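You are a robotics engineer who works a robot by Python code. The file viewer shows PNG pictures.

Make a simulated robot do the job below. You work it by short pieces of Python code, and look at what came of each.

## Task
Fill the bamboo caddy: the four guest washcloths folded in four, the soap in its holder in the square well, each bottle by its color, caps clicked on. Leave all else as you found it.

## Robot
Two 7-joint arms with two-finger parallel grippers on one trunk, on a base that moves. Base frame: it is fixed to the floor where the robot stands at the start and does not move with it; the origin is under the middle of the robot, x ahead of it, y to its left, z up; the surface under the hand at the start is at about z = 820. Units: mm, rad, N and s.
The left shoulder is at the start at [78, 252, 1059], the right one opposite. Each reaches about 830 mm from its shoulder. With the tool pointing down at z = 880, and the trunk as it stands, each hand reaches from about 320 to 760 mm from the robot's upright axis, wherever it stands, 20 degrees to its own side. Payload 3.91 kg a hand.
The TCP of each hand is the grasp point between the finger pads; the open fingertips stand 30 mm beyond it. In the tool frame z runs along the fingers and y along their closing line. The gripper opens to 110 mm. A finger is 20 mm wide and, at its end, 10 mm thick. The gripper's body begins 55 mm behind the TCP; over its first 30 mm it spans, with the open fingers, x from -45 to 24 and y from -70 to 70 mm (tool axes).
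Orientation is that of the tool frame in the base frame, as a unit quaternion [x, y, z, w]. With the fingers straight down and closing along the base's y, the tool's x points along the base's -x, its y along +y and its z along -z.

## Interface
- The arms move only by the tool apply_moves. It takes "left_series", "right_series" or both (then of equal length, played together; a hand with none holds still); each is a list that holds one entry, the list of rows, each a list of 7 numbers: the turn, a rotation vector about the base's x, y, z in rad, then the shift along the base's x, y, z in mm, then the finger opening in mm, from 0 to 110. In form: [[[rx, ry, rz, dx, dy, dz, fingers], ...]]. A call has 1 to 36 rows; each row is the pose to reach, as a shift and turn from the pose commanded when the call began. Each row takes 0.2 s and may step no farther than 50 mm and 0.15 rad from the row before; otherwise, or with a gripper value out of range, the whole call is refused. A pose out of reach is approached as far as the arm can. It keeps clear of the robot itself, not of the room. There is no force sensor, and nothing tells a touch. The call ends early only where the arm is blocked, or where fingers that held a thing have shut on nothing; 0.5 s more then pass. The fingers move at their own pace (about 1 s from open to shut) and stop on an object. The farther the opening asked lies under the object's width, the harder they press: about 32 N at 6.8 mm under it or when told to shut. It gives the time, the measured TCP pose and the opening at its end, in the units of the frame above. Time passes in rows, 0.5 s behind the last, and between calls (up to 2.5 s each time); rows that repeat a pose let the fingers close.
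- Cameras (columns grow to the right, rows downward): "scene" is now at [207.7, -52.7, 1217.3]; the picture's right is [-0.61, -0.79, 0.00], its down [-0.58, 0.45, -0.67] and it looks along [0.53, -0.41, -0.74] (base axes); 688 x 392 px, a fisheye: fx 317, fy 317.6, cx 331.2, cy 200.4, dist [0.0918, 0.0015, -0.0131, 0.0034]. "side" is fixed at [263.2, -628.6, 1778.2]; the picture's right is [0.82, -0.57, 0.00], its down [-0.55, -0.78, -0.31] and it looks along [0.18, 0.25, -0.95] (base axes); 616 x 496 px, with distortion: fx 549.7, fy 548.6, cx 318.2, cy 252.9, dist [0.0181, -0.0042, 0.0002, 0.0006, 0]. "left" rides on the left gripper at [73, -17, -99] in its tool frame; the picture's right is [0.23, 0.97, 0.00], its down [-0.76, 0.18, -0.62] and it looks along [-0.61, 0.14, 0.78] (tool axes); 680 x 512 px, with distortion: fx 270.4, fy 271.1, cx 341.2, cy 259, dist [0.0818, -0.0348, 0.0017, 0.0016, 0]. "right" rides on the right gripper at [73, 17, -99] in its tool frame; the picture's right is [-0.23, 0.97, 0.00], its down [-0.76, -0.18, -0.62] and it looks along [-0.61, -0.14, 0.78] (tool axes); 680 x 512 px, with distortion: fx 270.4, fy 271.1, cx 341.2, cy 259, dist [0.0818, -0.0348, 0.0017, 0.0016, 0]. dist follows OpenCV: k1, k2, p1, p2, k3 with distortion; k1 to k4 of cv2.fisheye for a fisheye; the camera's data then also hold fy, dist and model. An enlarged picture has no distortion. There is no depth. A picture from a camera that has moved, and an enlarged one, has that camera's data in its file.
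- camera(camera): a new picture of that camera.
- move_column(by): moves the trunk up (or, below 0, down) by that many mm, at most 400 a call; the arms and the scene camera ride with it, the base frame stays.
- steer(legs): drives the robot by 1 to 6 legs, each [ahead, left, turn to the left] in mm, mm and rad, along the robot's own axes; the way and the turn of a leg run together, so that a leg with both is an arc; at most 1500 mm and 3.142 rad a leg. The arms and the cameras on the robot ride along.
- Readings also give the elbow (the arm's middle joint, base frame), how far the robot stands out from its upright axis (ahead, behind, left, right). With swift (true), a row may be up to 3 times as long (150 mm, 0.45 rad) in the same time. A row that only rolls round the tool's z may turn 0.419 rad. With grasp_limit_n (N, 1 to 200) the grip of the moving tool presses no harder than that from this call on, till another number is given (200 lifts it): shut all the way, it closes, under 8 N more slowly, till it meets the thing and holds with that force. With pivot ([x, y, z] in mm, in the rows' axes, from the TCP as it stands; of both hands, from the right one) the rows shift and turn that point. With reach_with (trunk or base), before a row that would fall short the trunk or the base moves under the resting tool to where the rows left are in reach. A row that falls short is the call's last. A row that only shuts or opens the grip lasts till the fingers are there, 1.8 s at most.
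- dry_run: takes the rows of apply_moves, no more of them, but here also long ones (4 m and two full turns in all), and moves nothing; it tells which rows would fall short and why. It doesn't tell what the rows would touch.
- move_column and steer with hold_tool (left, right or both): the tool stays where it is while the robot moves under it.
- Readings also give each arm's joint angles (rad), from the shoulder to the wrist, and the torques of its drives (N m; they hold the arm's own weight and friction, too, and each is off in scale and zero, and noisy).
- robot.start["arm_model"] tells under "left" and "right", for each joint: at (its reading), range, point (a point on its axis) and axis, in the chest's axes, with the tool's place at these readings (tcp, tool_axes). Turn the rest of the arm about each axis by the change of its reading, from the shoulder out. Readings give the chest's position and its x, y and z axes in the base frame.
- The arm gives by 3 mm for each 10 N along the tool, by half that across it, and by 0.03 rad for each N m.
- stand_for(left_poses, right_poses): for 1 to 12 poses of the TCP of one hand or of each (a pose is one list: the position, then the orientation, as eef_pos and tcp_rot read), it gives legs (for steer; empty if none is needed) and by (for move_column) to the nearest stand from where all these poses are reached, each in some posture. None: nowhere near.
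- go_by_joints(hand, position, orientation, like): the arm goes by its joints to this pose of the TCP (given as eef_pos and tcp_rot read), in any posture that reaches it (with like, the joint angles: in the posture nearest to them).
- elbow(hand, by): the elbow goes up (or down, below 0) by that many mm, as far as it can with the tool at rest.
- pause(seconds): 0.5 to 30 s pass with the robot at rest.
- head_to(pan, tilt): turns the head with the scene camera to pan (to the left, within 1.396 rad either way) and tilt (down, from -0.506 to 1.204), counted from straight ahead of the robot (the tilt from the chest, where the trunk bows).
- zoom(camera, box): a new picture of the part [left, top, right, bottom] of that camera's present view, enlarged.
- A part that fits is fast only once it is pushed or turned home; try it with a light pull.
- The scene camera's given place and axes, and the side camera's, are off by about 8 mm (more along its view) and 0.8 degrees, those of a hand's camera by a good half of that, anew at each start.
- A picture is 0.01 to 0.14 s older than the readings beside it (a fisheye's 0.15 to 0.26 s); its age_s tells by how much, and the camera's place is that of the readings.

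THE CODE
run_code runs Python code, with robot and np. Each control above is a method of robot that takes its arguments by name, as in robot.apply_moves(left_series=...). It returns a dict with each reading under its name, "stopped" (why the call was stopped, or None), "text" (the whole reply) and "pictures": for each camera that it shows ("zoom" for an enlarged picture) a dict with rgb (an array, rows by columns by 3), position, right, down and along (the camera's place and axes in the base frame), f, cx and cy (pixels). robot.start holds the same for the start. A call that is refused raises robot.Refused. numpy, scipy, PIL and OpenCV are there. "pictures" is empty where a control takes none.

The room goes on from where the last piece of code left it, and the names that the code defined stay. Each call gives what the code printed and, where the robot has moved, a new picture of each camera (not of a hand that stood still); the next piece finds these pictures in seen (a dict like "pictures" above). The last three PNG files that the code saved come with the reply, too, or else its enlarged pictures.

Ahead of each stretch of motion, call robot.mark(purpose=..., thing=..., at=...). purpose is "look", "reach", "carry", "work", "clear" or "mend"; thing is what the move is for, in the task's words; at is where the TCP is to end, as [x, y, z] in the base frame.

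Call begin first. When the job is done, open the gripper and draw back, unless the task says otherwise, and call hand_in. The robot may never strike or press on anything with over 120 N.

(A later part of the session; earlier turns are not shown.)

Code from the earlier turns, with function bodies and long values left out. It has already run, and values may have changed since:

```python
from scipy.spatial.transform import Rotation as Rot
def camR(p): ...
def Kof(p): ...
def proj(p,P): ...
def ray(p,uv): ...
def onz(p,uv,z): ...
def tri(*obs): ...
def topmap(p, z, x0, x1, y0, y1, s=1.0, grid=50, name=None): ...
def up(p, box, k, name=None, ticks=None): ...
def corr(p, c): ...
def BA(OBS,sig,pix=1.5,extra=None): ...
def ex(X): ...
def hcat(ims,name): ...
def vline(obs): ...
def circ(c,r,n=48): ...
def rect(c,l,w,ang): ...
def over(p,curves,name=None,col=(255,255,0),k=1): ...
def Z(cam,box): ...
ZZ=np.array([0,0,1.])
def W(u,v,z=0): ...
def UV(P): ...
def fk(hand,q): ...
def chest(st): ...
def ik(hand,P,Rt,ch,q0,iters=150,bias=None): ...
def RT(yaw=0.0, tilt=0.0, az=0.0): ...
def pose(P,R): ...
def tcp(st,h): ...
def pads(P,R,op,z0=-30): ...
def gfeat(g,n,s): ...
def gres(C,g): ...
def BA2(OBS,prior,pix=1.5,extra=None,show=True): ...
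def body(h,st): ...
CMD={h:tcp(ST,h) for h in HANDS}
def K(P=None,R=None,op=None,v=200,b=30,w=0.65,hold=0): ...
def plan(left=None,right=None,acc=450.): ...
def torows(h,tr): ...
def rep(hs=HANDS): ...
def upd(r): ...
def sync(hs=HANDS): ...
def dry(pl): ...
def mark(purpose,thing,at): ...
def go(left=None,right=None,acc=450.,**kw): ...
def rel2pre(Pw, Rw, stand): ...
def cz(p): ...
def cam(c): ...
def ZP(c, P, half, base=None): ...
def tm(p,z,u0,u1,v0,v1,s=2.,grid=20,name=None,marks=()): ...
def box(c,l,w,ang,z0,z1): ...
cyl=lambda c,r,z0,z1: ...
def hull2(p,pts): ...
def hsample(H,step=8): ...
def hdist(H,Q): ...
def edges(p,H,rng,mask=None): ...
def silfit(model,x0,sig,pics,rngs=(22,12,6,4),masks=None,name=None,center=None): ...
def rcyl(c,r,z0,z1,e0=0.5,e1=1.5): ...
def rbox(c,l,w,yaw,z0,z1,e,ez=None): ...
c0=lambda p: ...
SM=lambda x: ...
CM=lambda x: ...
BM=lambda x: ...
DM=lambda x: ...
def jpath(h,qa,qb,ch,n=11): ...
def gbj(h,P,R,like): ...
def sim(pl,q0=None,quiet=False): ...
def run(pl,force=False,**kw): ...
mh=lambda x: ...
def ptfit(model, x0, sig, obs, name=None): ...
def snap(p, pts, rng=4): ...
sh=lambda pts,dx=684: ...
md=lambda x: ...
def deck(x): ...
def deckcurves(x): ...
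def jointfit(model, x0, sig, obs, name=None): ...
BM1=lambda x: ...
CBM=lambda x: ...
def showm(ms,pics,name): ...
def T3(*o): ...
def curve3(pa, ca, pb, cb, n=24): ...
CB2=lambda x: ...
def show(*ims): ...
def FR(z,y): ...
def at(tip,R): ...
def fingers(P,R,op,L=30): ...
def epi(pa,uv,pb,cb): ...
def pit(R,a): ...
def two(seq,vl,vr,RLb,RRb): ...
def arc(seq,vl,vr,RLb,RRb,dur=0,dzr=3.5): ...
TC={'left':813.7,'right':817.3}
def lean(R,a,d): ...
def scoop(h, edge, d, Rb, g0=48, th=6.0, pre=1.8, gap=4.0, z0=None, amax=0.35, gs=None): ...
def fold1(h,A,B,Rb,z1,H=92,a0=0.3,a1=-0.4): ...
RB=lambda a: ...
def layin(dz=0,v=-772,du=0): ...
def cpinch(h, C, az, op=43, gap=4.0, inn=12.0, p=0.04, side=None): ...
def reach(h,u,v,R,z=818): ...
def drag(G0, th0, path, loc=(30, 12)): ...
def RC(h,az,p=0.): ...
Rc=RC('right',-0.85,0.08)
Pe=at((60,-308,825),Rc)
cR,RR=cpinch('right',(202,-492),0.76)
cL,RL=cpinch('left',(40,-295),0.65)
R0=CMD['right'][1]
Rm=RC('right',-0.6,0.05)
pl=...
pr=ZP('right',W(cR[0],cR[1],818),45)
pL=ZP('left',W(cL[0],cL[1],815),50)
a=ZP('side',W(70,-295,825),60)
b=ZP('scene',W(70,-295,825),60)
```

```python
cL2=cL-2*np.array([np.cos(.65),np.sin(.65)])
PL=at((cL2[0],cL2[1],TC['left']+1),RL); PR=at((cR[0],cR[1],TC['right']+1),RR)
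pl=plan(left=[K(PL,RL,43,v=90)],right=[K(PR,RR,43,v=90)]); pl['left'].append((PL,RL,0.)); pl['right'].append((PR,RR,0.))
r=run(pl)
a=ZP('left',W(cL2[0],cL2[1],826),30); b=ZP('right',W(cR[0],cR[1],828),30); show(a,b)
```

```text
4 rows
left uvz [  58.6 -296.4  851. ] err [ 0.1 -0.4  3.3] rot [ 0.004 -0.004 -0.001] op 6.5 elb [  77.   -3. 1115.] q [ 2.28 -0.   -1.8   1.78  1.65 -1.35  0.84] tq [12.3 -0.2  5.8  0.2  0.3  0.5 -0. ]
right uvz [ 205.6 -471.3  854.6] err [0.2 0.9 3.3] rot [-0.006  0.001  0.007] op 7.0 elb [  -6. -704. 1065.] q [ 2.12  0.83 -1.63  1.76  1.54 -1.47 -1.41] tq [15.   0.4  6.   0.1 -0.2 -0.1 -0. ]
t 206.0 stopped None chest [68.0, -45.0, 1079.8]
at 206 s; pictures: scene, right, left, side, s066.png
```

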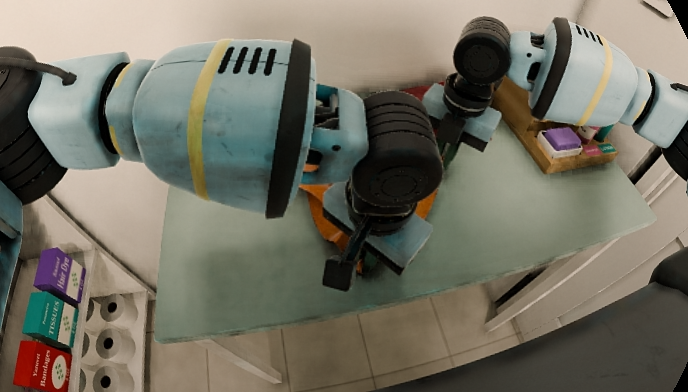

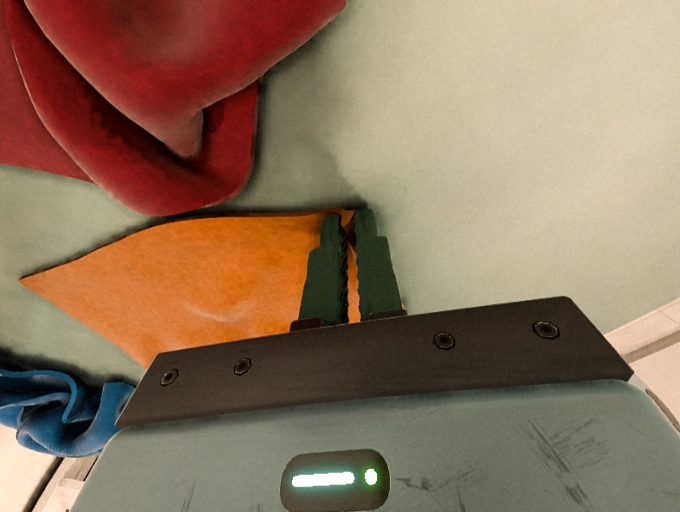

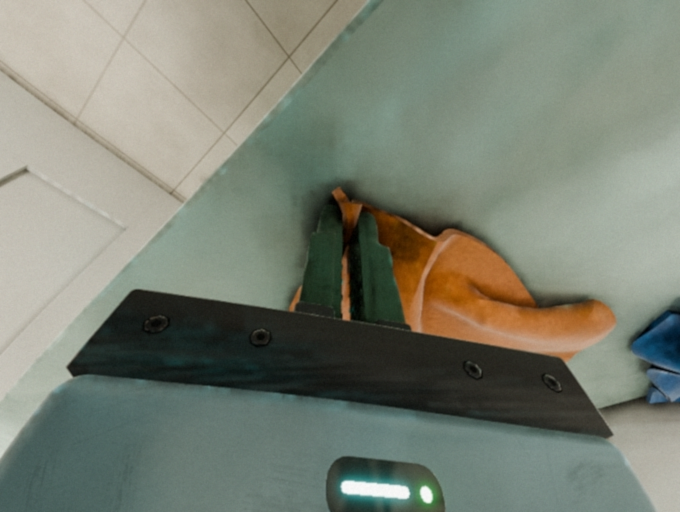

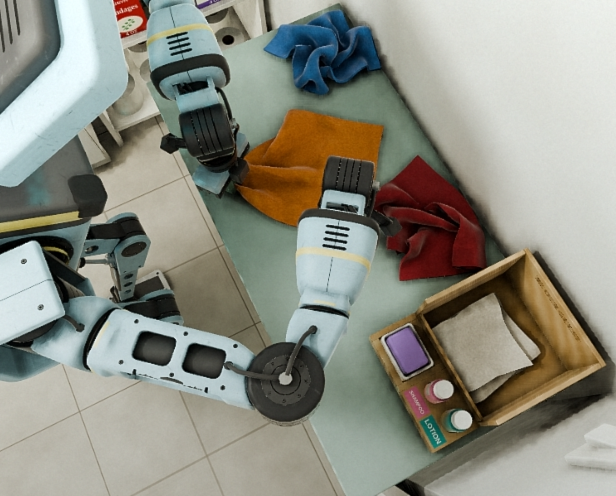

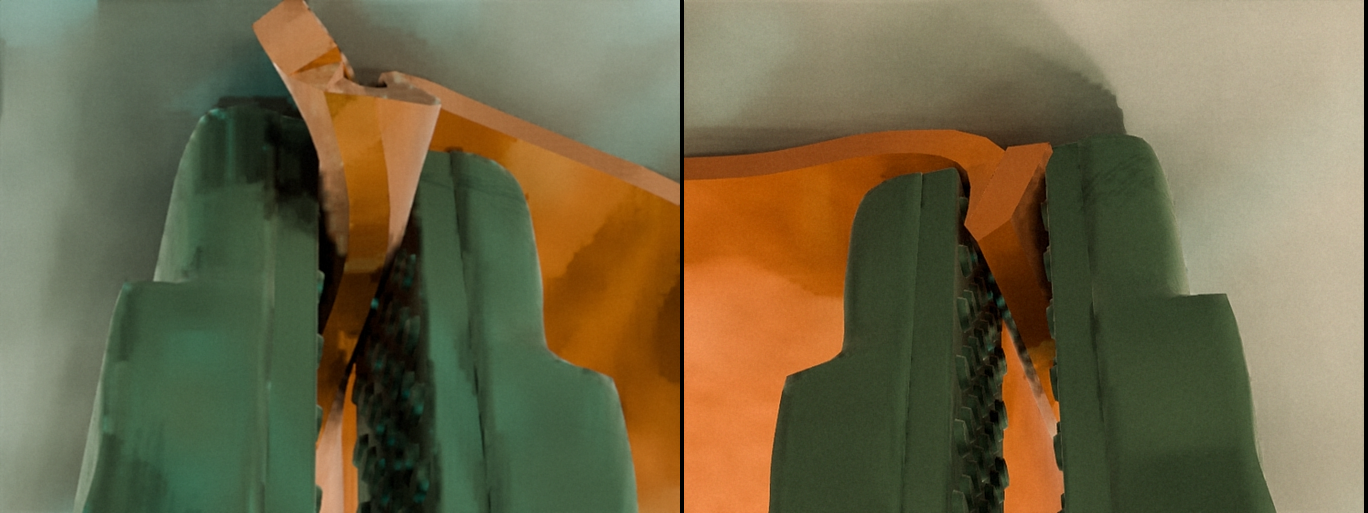

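```python
def pair(seq,sp):
    # seq: (u_mid, v_mid, z_tip, az, pitch, spacing or None, kw)
    L=[];Rr=[]
    for u,v,z,az,p_,s_,kw in seq:
        e=np.array([-np.sin(az),np.cos(az)])*(s_ or sp)/2
        Rl,Rq=RC('left',az,p_),RC('right',az,p_)
        L.append(K(at((u+e[0],v+e[1],z),Rl),Rl,**kw)); Rr.append(K(at((u-e[0],v-e[1],z+3.5),Rq),Rq,**kw))
    return dict(left=L,right=Rr)
ks=pair([(140,-376,885,0.66,0.08,234,dict(v=130,b=40)),(190,-330,1000,0.35,0.15,241,dict(v=190,b=60)),(256,-288,1080,0,0.25,243,dict(v=190))],243)
mark('work','orange washcloth',ks['right'][-1]['P'])
pl=plan(**ks); sim(pl); r=run(pl)
a=ZP('side',W(270,-290,900),220); b=ZP('scene',W(270,-290,940),230); show(a,b)
```

```text
sim left 12 rows; elbow min [  43.    0. 1120.] max [  76.   86. 1212.] wrist max u 200 min v -299 q [ 2.57  0.26 -1.54  1.32  1.74 -1.69 -0.51] margin [0.39 0.41 0.78 0.72 1.05 0.31 2.17] err 0.001 
sim right 12 rows; elbow min [ -10. -706. 1069.] max [  17. -632. 1190.] wrist max u 200 min v -478 q [ 2.54  0.57 -1.48  1.48  1.69 -1.76 -0.64] margin [0.43 0.98 0.94 0.74 1.15 0.25 1.62] err 0.0 
12 rows
left uvz [ 248.  -166.9 1112.5] err [ 0.1 -0.4  0.5] rot [-0.001 -0.002 -0.005] op 6.2 elb [  43.   86. 1214.] q [ 2.58  0.26 -1.55  1.32  1.74 -1.69 -0.51] tq [17.4  2.6  6.6 -1.9 -0.7 -0.3 -0. ]
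right uvz [ 248.  -408.  1115.4] err [ 0.2  1.5 -0.1] rot [-0.001  0.007  0.004] op 4.1 elb [  19. -630. 1190.] q [ 2.53  0.57 -1.48  1.48  1.69 -1.77 -0.65] tq [18.4  0.8  6.9 -2.  -0.6 -0.3  0.1]
t 208.9 stopped None chest [68.6, -45.6, 1080.2]
at 212 s; pictures: scene, right, left, side, s067.png
```

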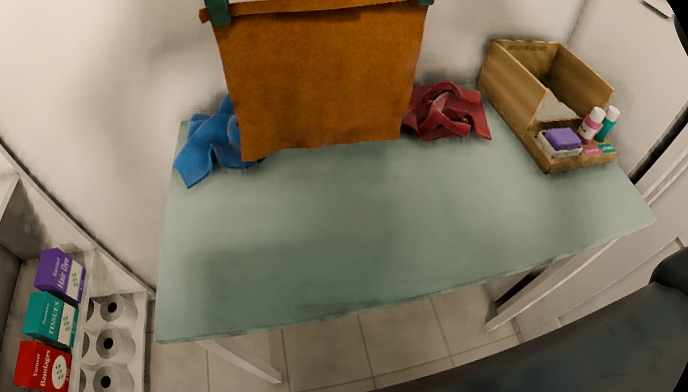

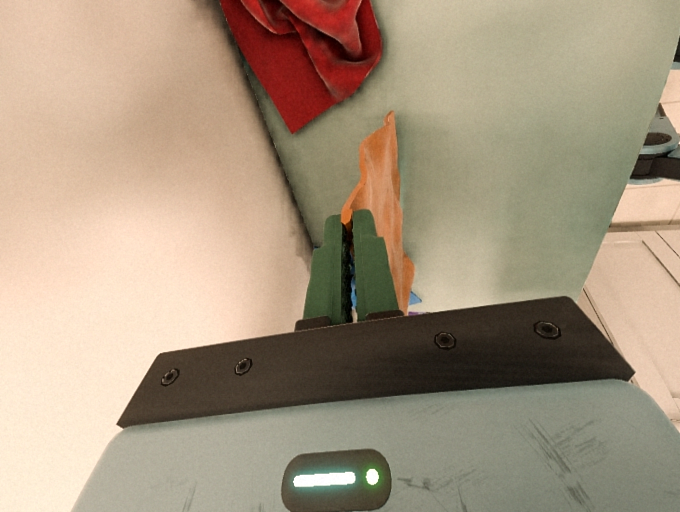

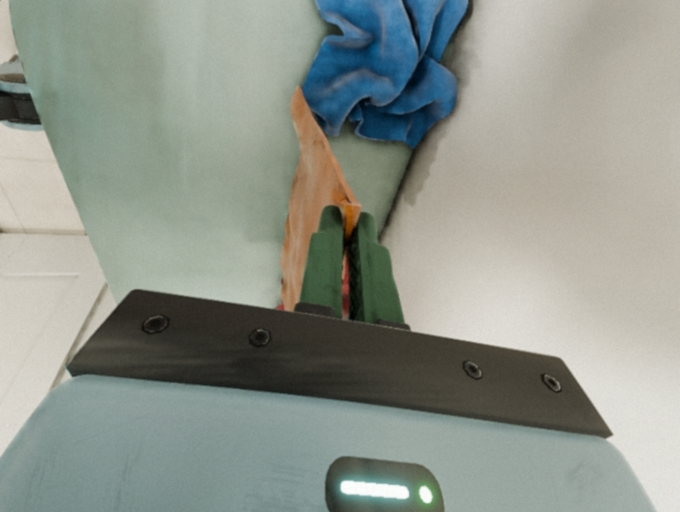

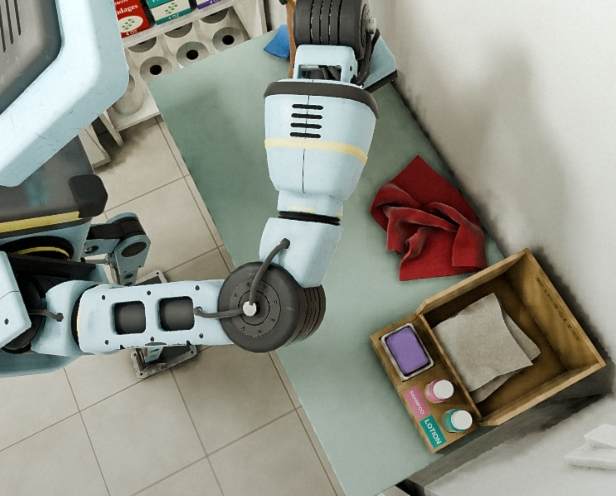

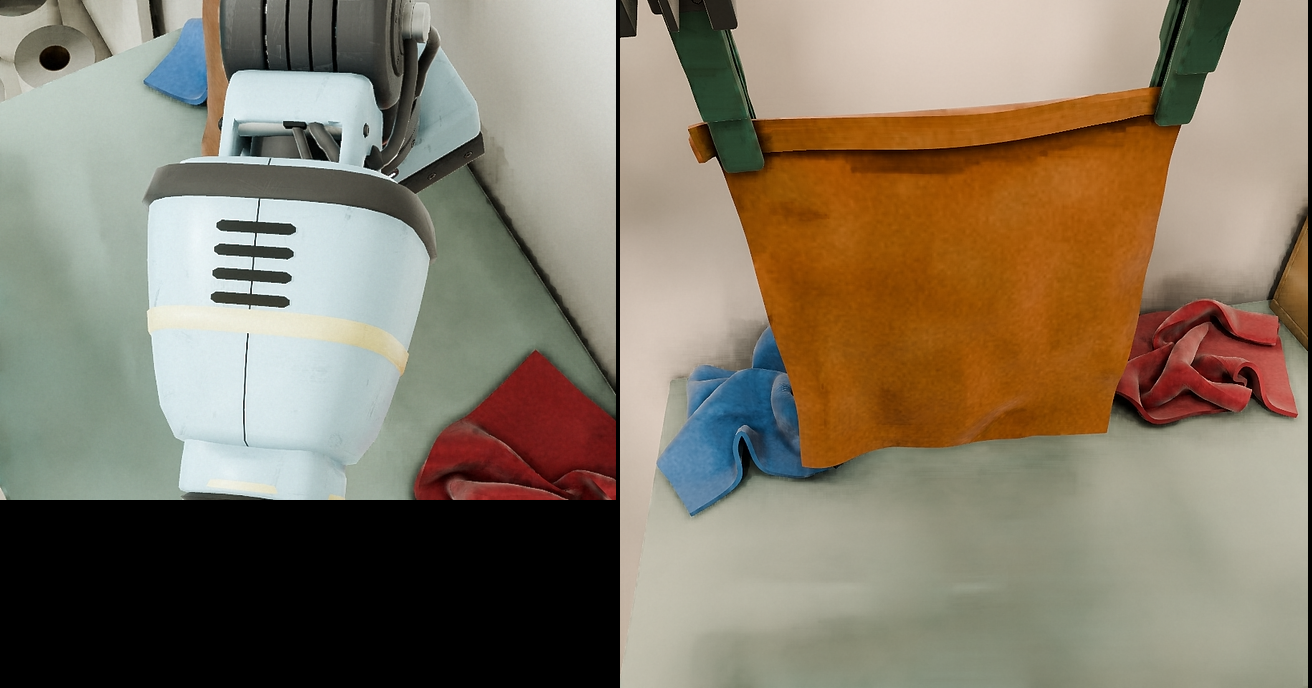

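```python
vm=-290
ks=pair([(241,vm,1046,0,0.22,None,dict(v=150,b=30)),(130,vm,940,0,0.12,None,dict(v=170,b=60)),(55,vm,868,0,0.05,None,dict(v=150,b=30)),(28,vm,848,0,0.03,None,dict(v=100))],243)
mark('work','orange washcloth',ks['right'][-1]['P'])
pl=plan(**ks); sim(pl); r=run(pl)
a=ZP('side',W(170,-290,820),200); b=ZP('scene',W(170,-290,820),200); 
show(tm(b,818,0,320,-470,-120,s=2,grid=20),tm(a,818,0,320,-470,-120,s=2,grid=20))
```

```text
sim left 12 rows; elbow min [  45.   90. 1117.] max [  60.  139. 1209.] wrist max u 197 min v -168 q [ 2.29  0.42 -1.72  2.23  1.61 -1.42  0.23] margin [0.41 0.68 0.84 0.28 1.11 0.33 2.52] err 0.001 
sim right 12 rows; elbow min [ -20. -717. 1087.] max [  18. -638. 1184.] wrist max u 197 min v -411 q [ 2.21  0.89 -1.64  2.43  1.57 -1.52 -0.04] margin [0.45 0.99 0.92 0.09 1.15 0.26 2.38] err 0.001 
12 rows
left uvz [  26.8 -168.7  880.9] err [-0.2 -0.2 -0.1] rot [ 0.003 -0.003 -0.001] op 5.9 elb [  60.  133. 1116.] q [ 2.29  0.41 -1.72  2.23  1.61 -1.43  0.23] tq [13.5 -0.3  6.8 -0.3  0.2 -0.4 -0.1]
right uvz [  27.8 -411.   884.4] err [ 0.8  0.5 -0.1] rot [ 0.005 -0.002  0.002] op 4.1 elb [ -20. -718. 1087.] q [ 2.21  0.89 -1.64  2.42  1.57 -1.52 -0.04] tq [12.8 -0.2  5.9 -0.4  0.1 -0.5  0. ]
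t 215.5 stopped None chest [68.5, -45.3, 1079.7]
at 215 s; pictures: scene, right, left, side, s068.png
```

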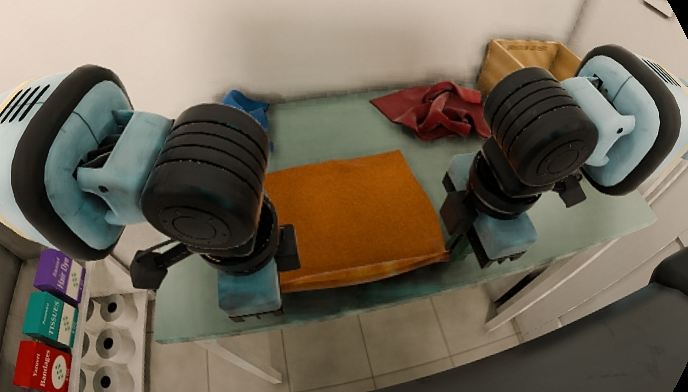

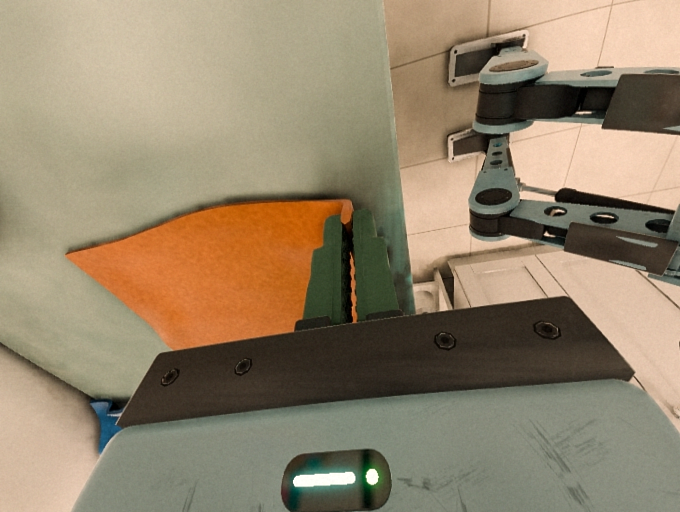

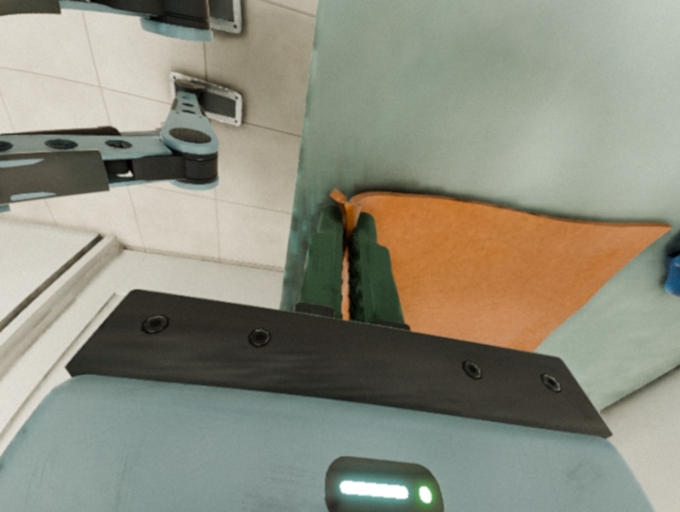

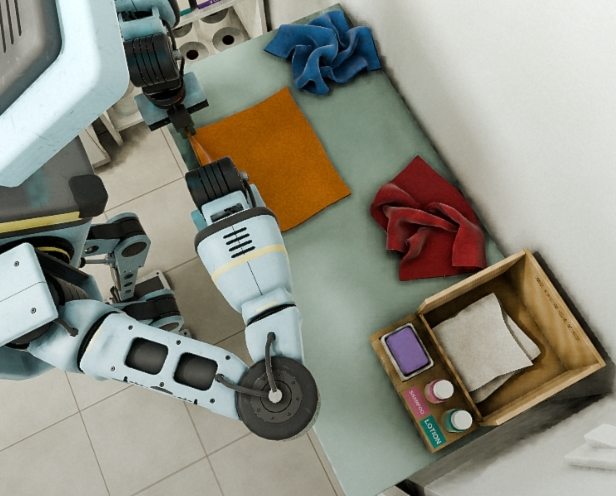

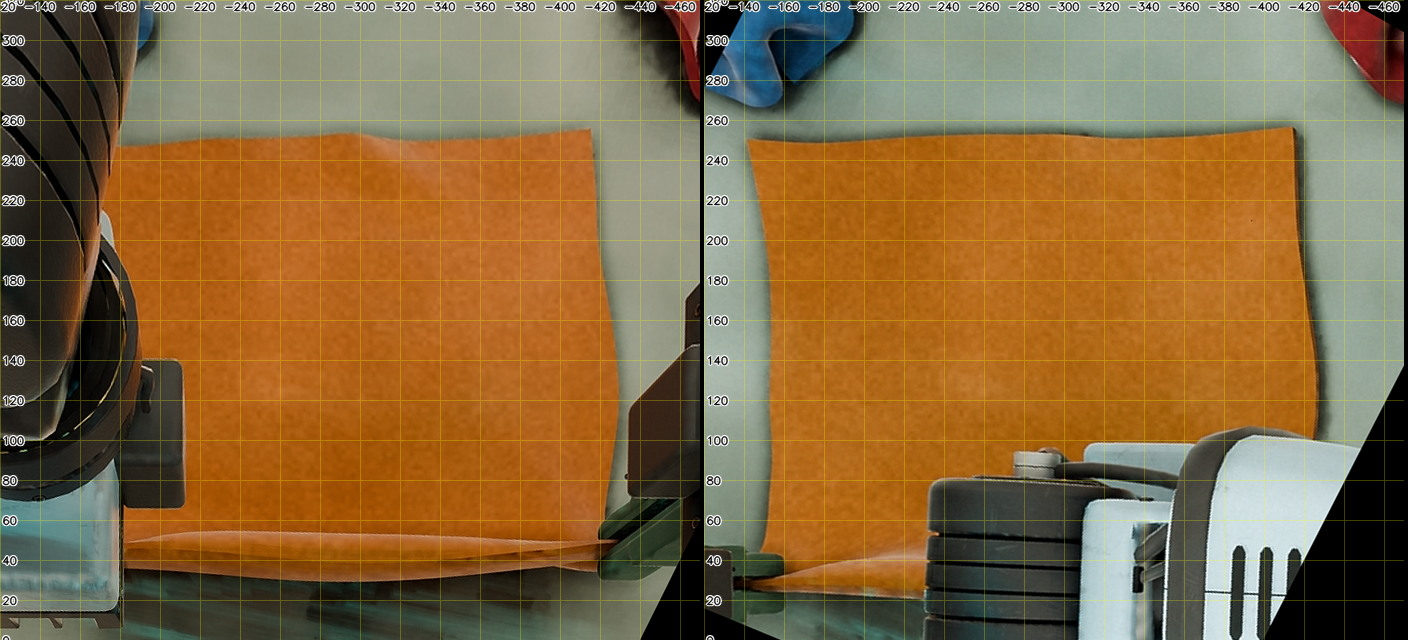

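```python
a=ZP('left',W(235,-160,815),45); b=ZP('right',W(240,-400,818),45)
show(tm(a,TC['left']+2,190,290,-200,-100,s=5,grid=10),tm(b,TC['right']+2,190,290,-460,-360,s=5,grid=10))
a=ZP('left',W(35,-160,855),28); b=ZP('right',W(35,-415,858),28); show(a,b)
c1=ZP('scene',W(40,-400,855),45); show(c1)
```

```text
at 215 s; pictures: s069.png, s070.png, s071.png
```

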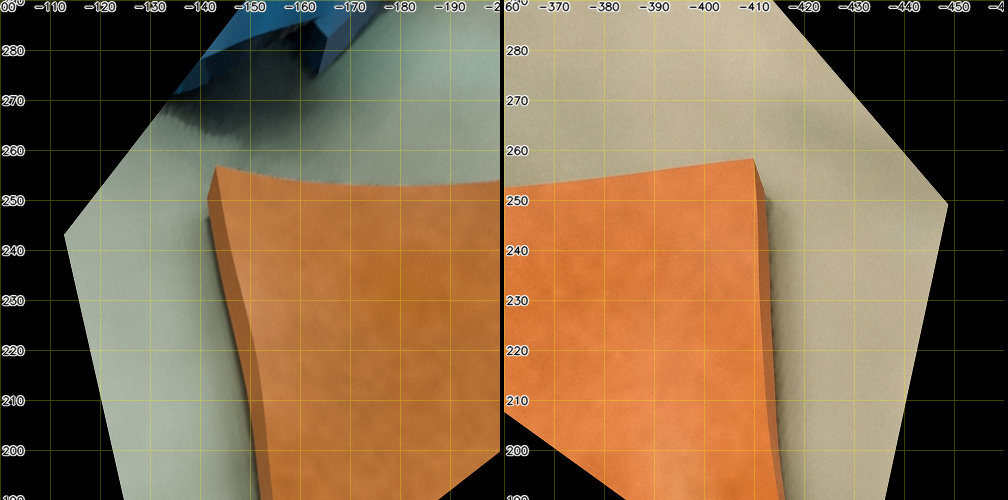

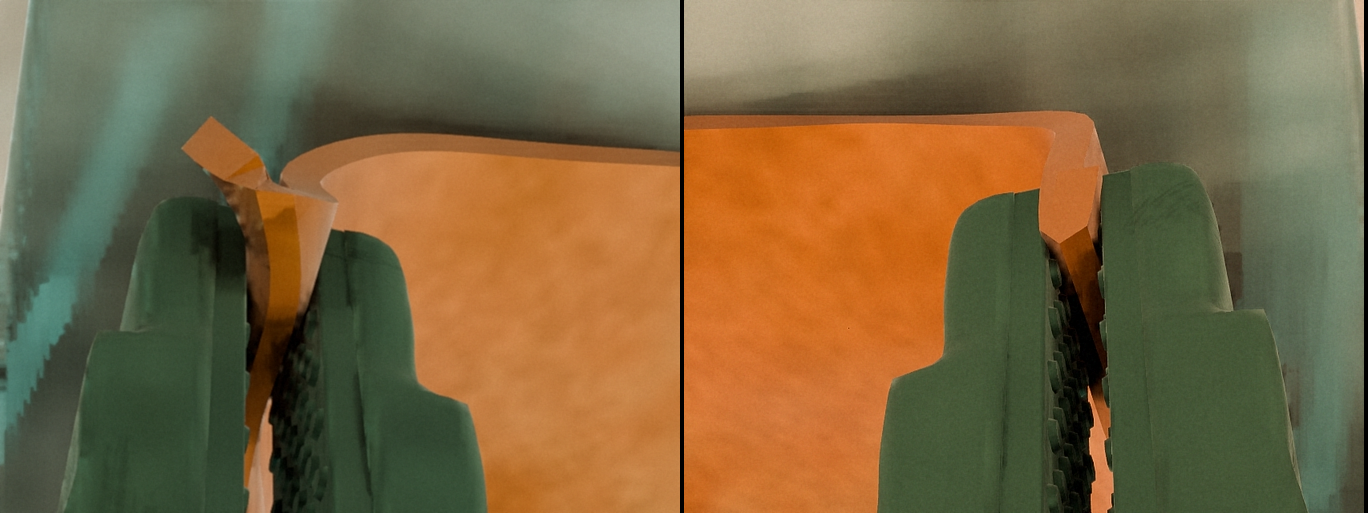

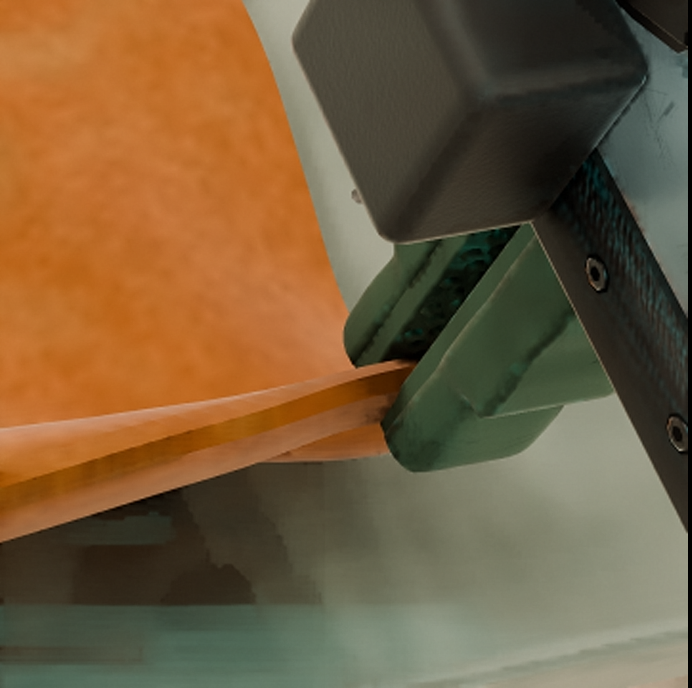

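```python
RLb,RRb=RT(-np.pi/2),RT(np.pi/2)
ks=arc([(40,874,.03,dict(v=110,b=20)),(80,904,0,dict(v=140,b=30)),(132,906,-.12,dict(v=140,b=30)),(188,866,-.3,dict(v=120,b=25)),(217,829,-.4,dict(v=60))],(-168,-160),(-411,-401),RLb,RRb,dur=8)
mark('work','orange washcloth',ks['right'][-1]['P'])
pl=plan(**ks); sim(pl); r=run(pl)
a=ZP('left',W(225,-160,825),50); b=ZP('right',W(230,-400,828),50); show(a,b)
b=ZP('scene',W(190,-280,820),180); a=ZP('side',W(190,-280,820),180); show(a,b)
```

```text
sim left 14 rows; elbow min [  54.   51. 1064.] max [  81.  142. 1136.] wrist max u 303 min v -167 q [ 2.12  0.16 -1.69  1.02  1.93 -1.73 -0.71] margin [0.62 0.56 0.87 0.3  0.93 0.28 2.29] err 0.0 
sim right 14 rows; elbow min [ -19. -716. 1063.] max [  64. -584. 1112.] wrist max u 311 min v -410 q [ 2.12  0.42 -1.66  1.15  1.87 -1.78 -0.82] margin [0.67 0.82 0.91 0.11 0.99 0.22 2.18] err 0.0 
14 rows
left uvz [ 229.3 -160.3  859.6] err [-0.6 -0.3  0.2] rot [-0.005 -0.     0.   ] op 5.9 elb [  81.   52. 1063.] q [ 2.12  0.16 -1.68  1.03  1.92 -1.73 -0.7 ] tq [20.3  1.1  6.2 -0.  -0.1 -0.4  0. ]
right uvz [ 238.1 -400.4  862.9] err [0.2 0.6 0. ] rot [-0.001  0.005  0.004] op 4.1 elb [  65. -583. 1061.] q [ 2.11  0.41 -1.64  1.14  1.86 -1.79 -0.82] tq [21.3  1.1  6.1 -0.2 -0.1 -0.6  0. ]
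t 218.8 stopped None chest [68.4, -45.4, 1079.6]
at 219 s; pictures: scene, right, left, side, s072.png, s073.png
```

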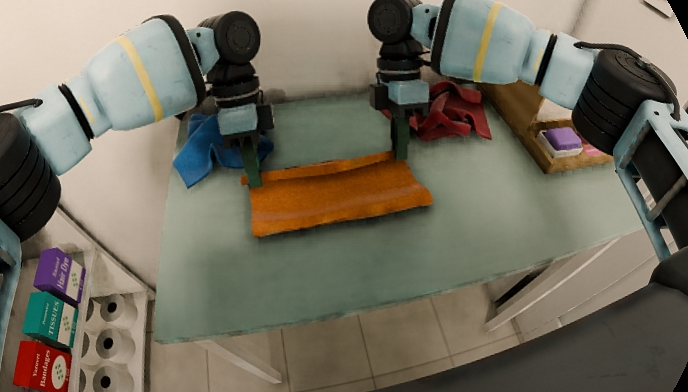

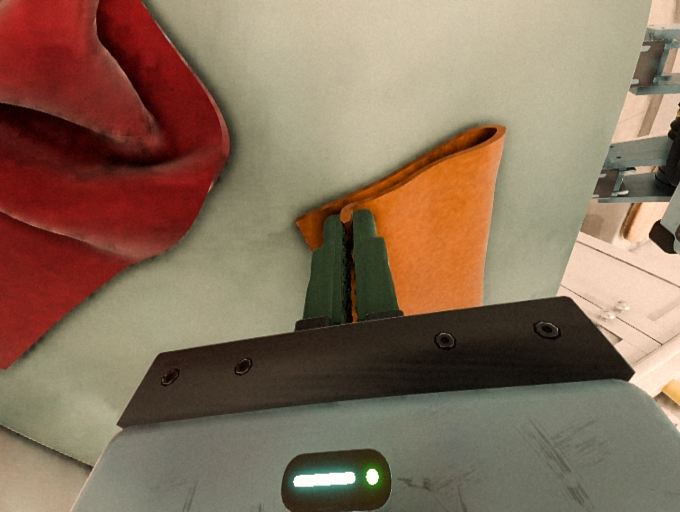

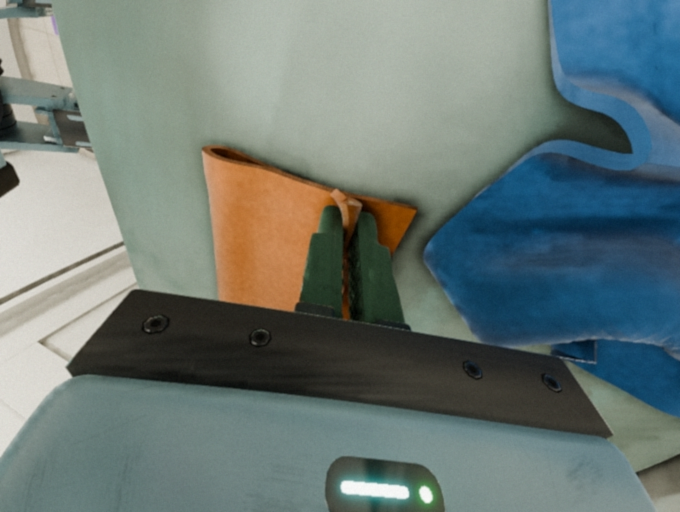

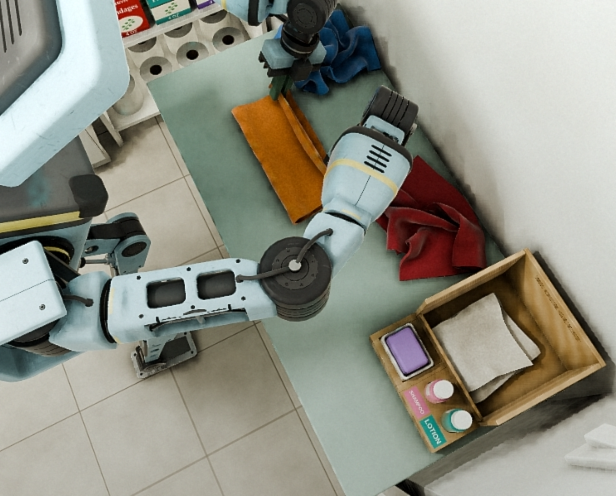

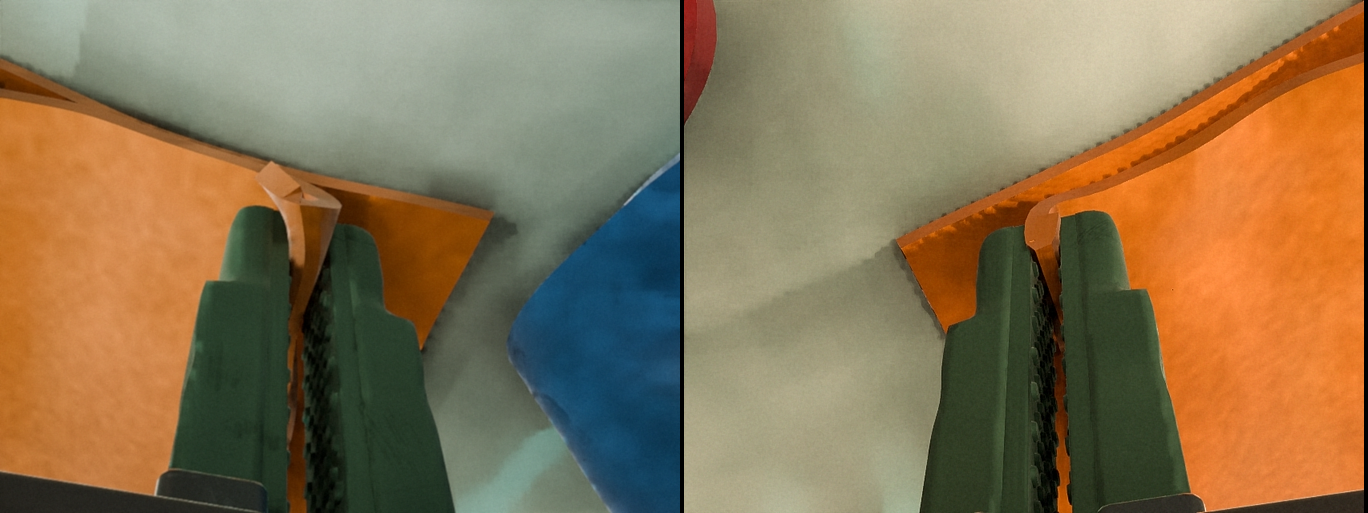

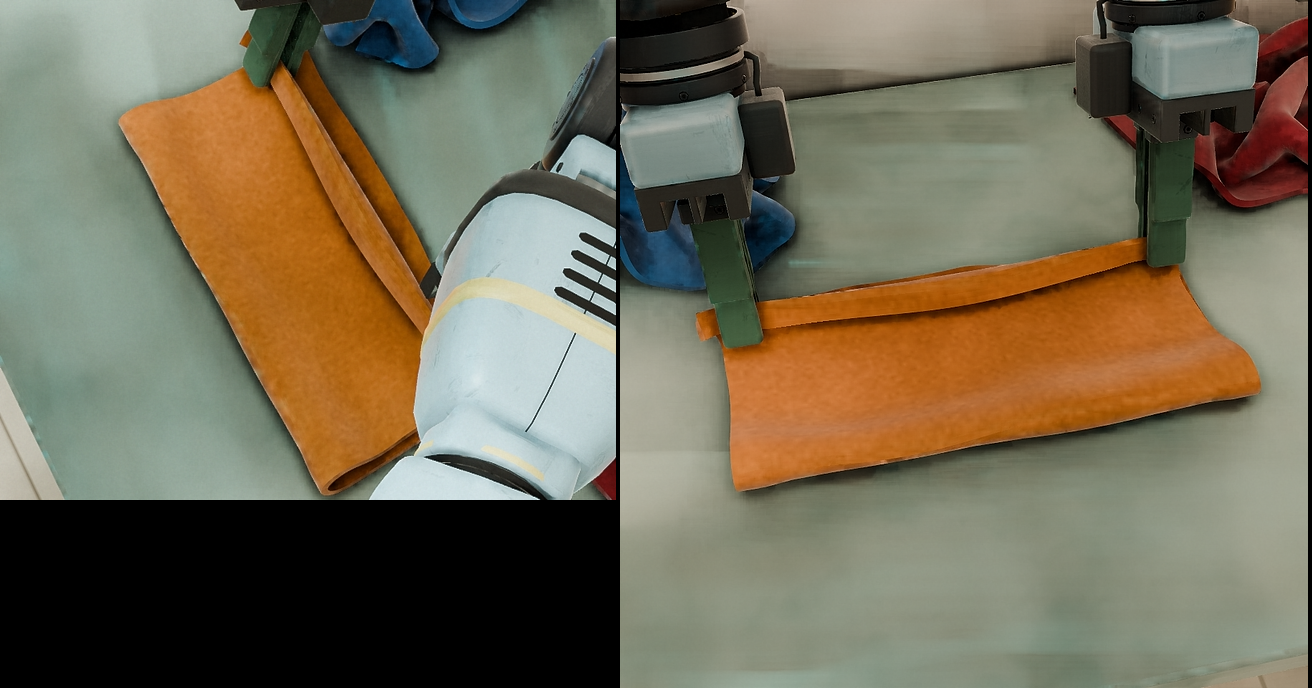

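```python
a=ZP('left',W(185,-155,820),85); b=ZP('right',W(185,-415,824),85); d=ZP('side',W(190,-280,820),180)
show(tm(a,TC['left']+7,100,270,-210,-110,s=4,grid=10),tm(b,TC['right']+7,100,270,-460,-360,s=4,grid=10))
show(tm(d,823,100,270,-450,-120,s=3.5,grid=10))
```

```text
at 219 s; pictures: s074.png, s075.png
```

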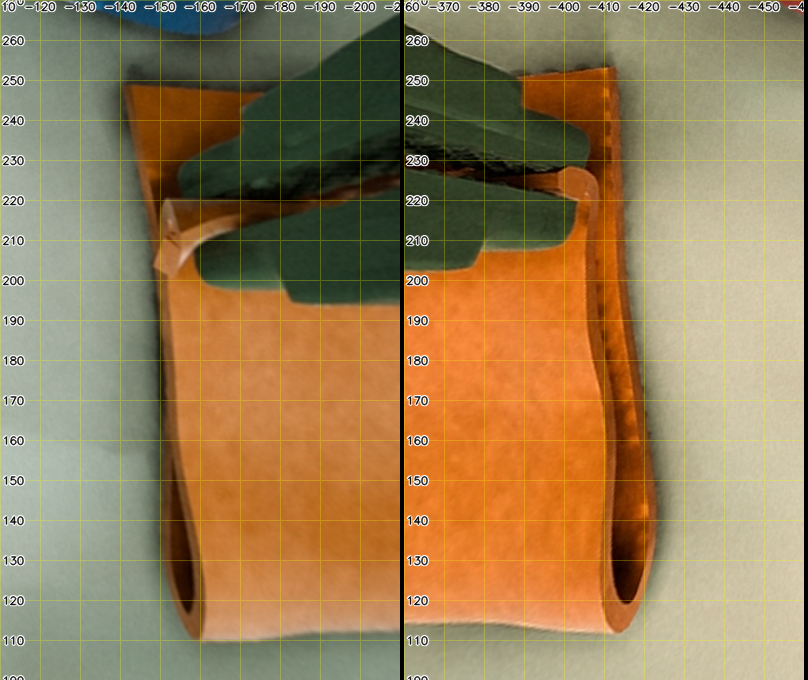

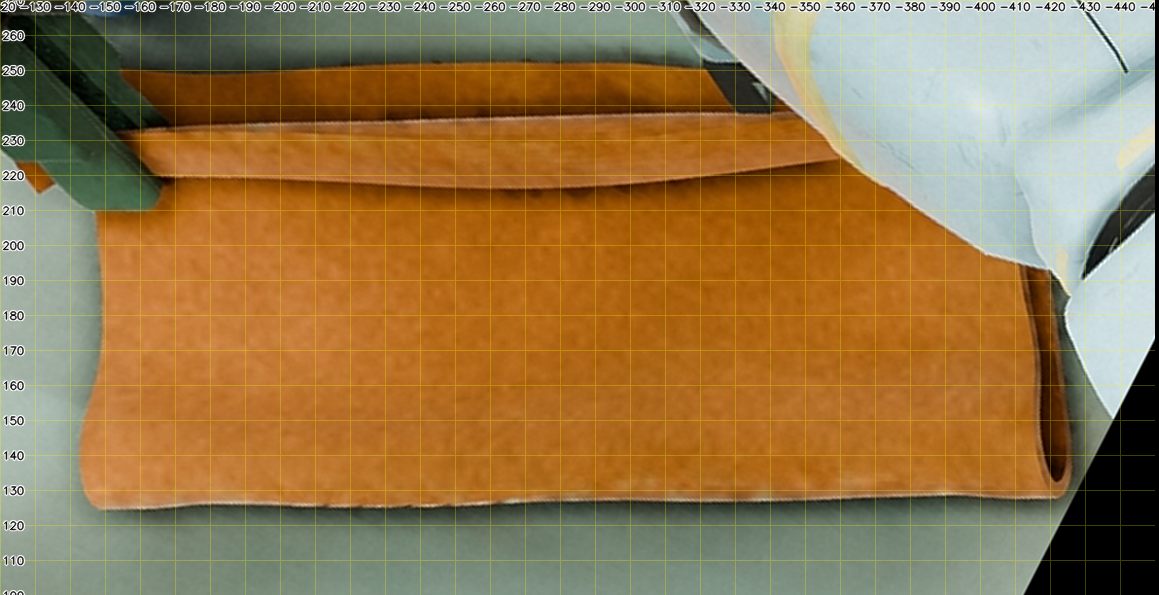

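```python
def release2(ul,vl,ur,vr,edge,park=(216,45,900),Rpark=None):
    Rl,Rq=CMD['left'][1],CMD['right'][1]
    sc=scoop('right',edge,(0,1),RT(0),gs=[48,35,24,13])
    Rp=RT(-1.2) if Rpark is None else Rpark
    Rl2=pit(RT(-np.pi/2),-0.3); Rq2=pit(RT(np.pi/2-0.15),-0.3)
    return plan(left=[K(at((ul,vl,833),Rl),Rl,22,v=25,b=3),K(at((ul+14,vl+4,880),Rl2),Rl2,30,v=130,b=25),K(at(park,Rp),Rp,43),K()],
        right=[K(at((ur,vr,836.5),Rq),Rq,22,v=25,b=3),K(at((ur+12,vr-2,880),Rq2),Rq2,30,v=130,b=25),K(sc[0][0]+ZZ*45,Rot.from_rotvec([0,0,.2]).as_matrix()@sc[0][1],48,w=.72,b=20),K(sc[0][0]+ZZ*28,sc[0][1],48,w=.72)])
pl=release2(215,-160,223,-401,(188,-419))
mark('clear','orange washcloth',pl['right'][-1][0])
sim(pl); r=run(pl)
b=ZP('right',W(188,-400,822),85); d=ZP('side',W(190,-280,820),180); s=ZP('scene',W(190,-280,820),180)
show(b,s)
show(tm(d,823,100,280,-450,-120,s=3,grid=10),tm(b,TC['right']+4,100,280,-460,-350,s=3,grid=10))
```

```text
sim left 15 rows; elbow min [ -11.   53. 1065.] max [  80.  253. 1116.] wrist max u 301 min v -160 q [ 2.33  0.83 -1.7   1.68  1.71 -1.58 -0.36] margin [0.64 0.57 0.87 0.83 0.94 0.27 2.31] err 0.0 
sim right 15 rows; elbow min [  13. -679. 1064.] max [  64. -586. 1097.] wrist max u 309 min v -427 q [ 2.23  0.74 -1.71  1.81  1.69 -1.38  1.05] margin [0.72 0.82 0.85 0.7  1.   0.21 1.95] err 0.001 
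15 rows
left uvz [215.8  45.1 933.3] err [-0.2  0.1  0.3] rot [ 0.001  0.004 -0.   ] op 44.0 elb [ -11.  253. 1117.] q [ 2.33  0.83 -1.7   1.68  1.71 -1.58 -0.36] tq [16.4 -1.8  8.1 -0.8  0.   0.  -0. ]
right uvz [ 188.5 -402.9  879.1] err [ 0.5  0.1 -0.1] rot [ 0.003 -0.002  0.006] op 47.0 elb [  13. -680. 1095.] q [ 2.23  0.74 -1.72  1.81  1.69 -1.36  1.04] tq [17.4 -0.9  7.9 -0.3 -0.   0.2 -0. ]
t 222.0 stopped None chest [68.2, -45.4, 1081.8]
at 222 s; pictures: scene, right, left, side, s076.png, s077.png
```

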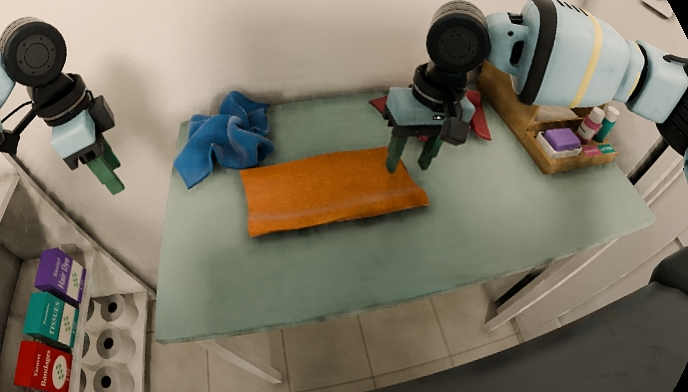

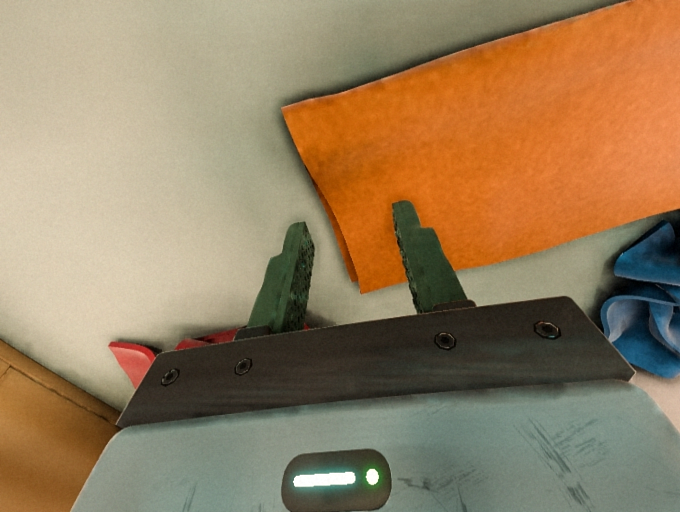

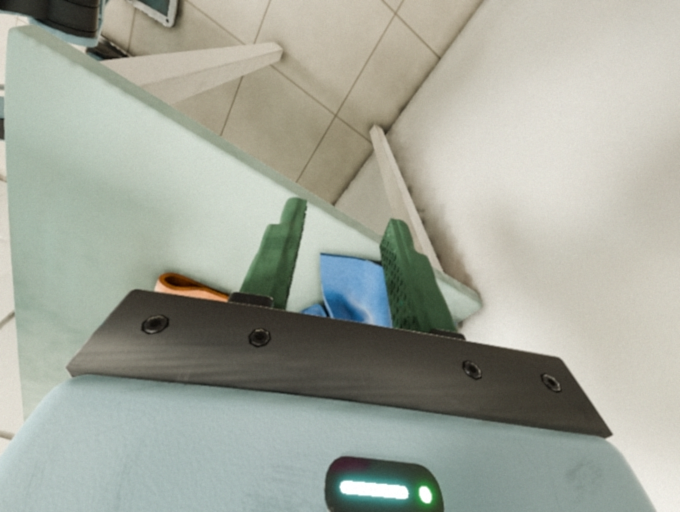

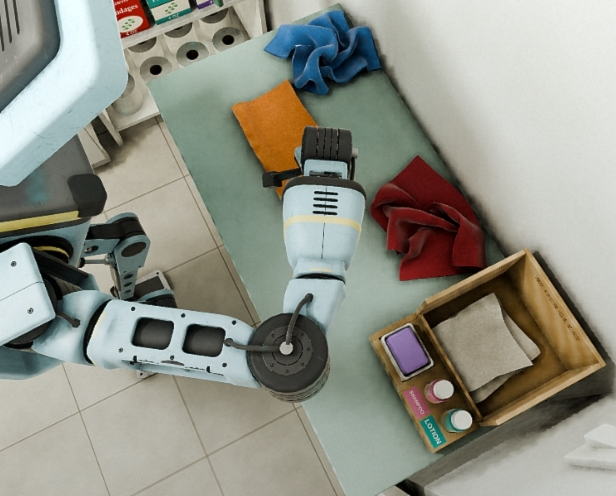

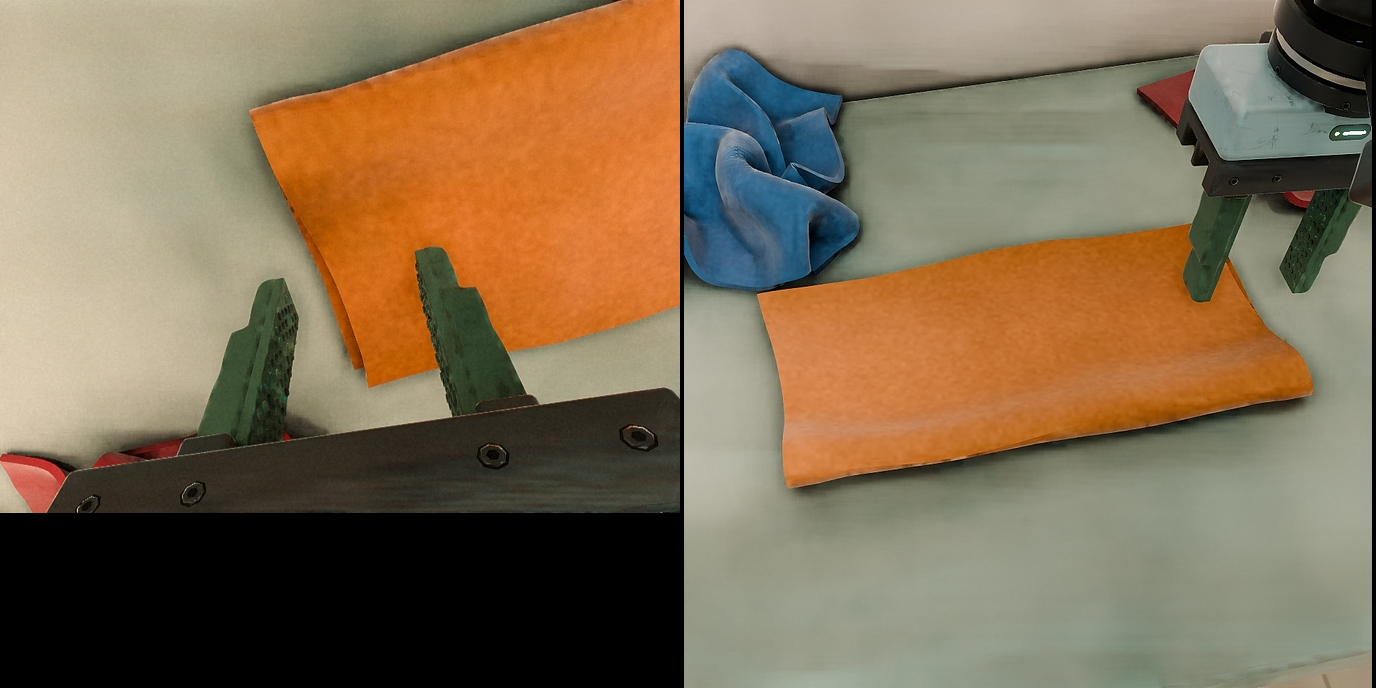

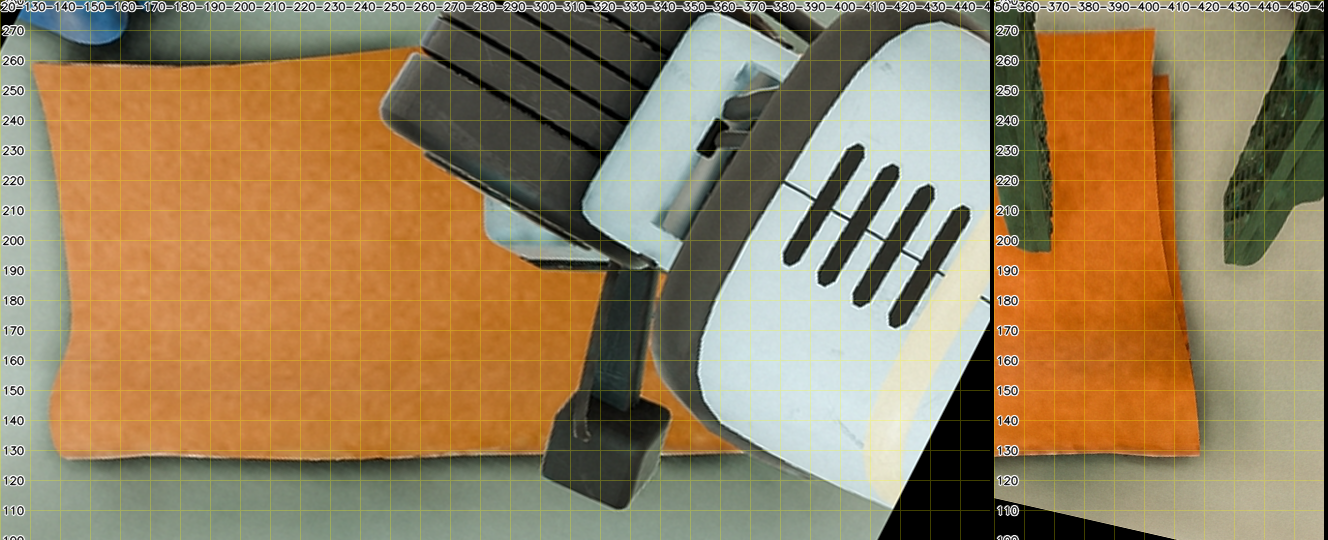

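```python
sc=scoop('right',(194,-412),(0,1),RT(0),gs=[48,35,24,13])
mark('reach','orange washcloth',sc[-1][0])
pl=plan(right=[K(sc[0][0],sc[0][1],48,v=80)]); pl['right']+=sc[1:]+[(sc[-1][0],sc[-1][1],0.)]
r=run(pl)
b=ZP('right',W(194,-385,830),60); s=ZP('scene',W(194,-360,830),110); show(b,s)
```

```text
7 rows
right uvz [ 195.  -385.7  853.8] err [ 1.  -0.3  3.5] rot [ 0.006 -0.005  0.002] op 9.2 elb [   3. -692. 1065.] q [ 2.12  0.79 -1.67  1.78  1.75 -1.17  0.94] tq [13.4 -1.8  6.1  0.8  0.3  0.3 -0. ]
t 224.3 stopped None chest [68.1, -45.4, 1080.6]
at 224 s; pictures: scene, right, side, s078.png
```

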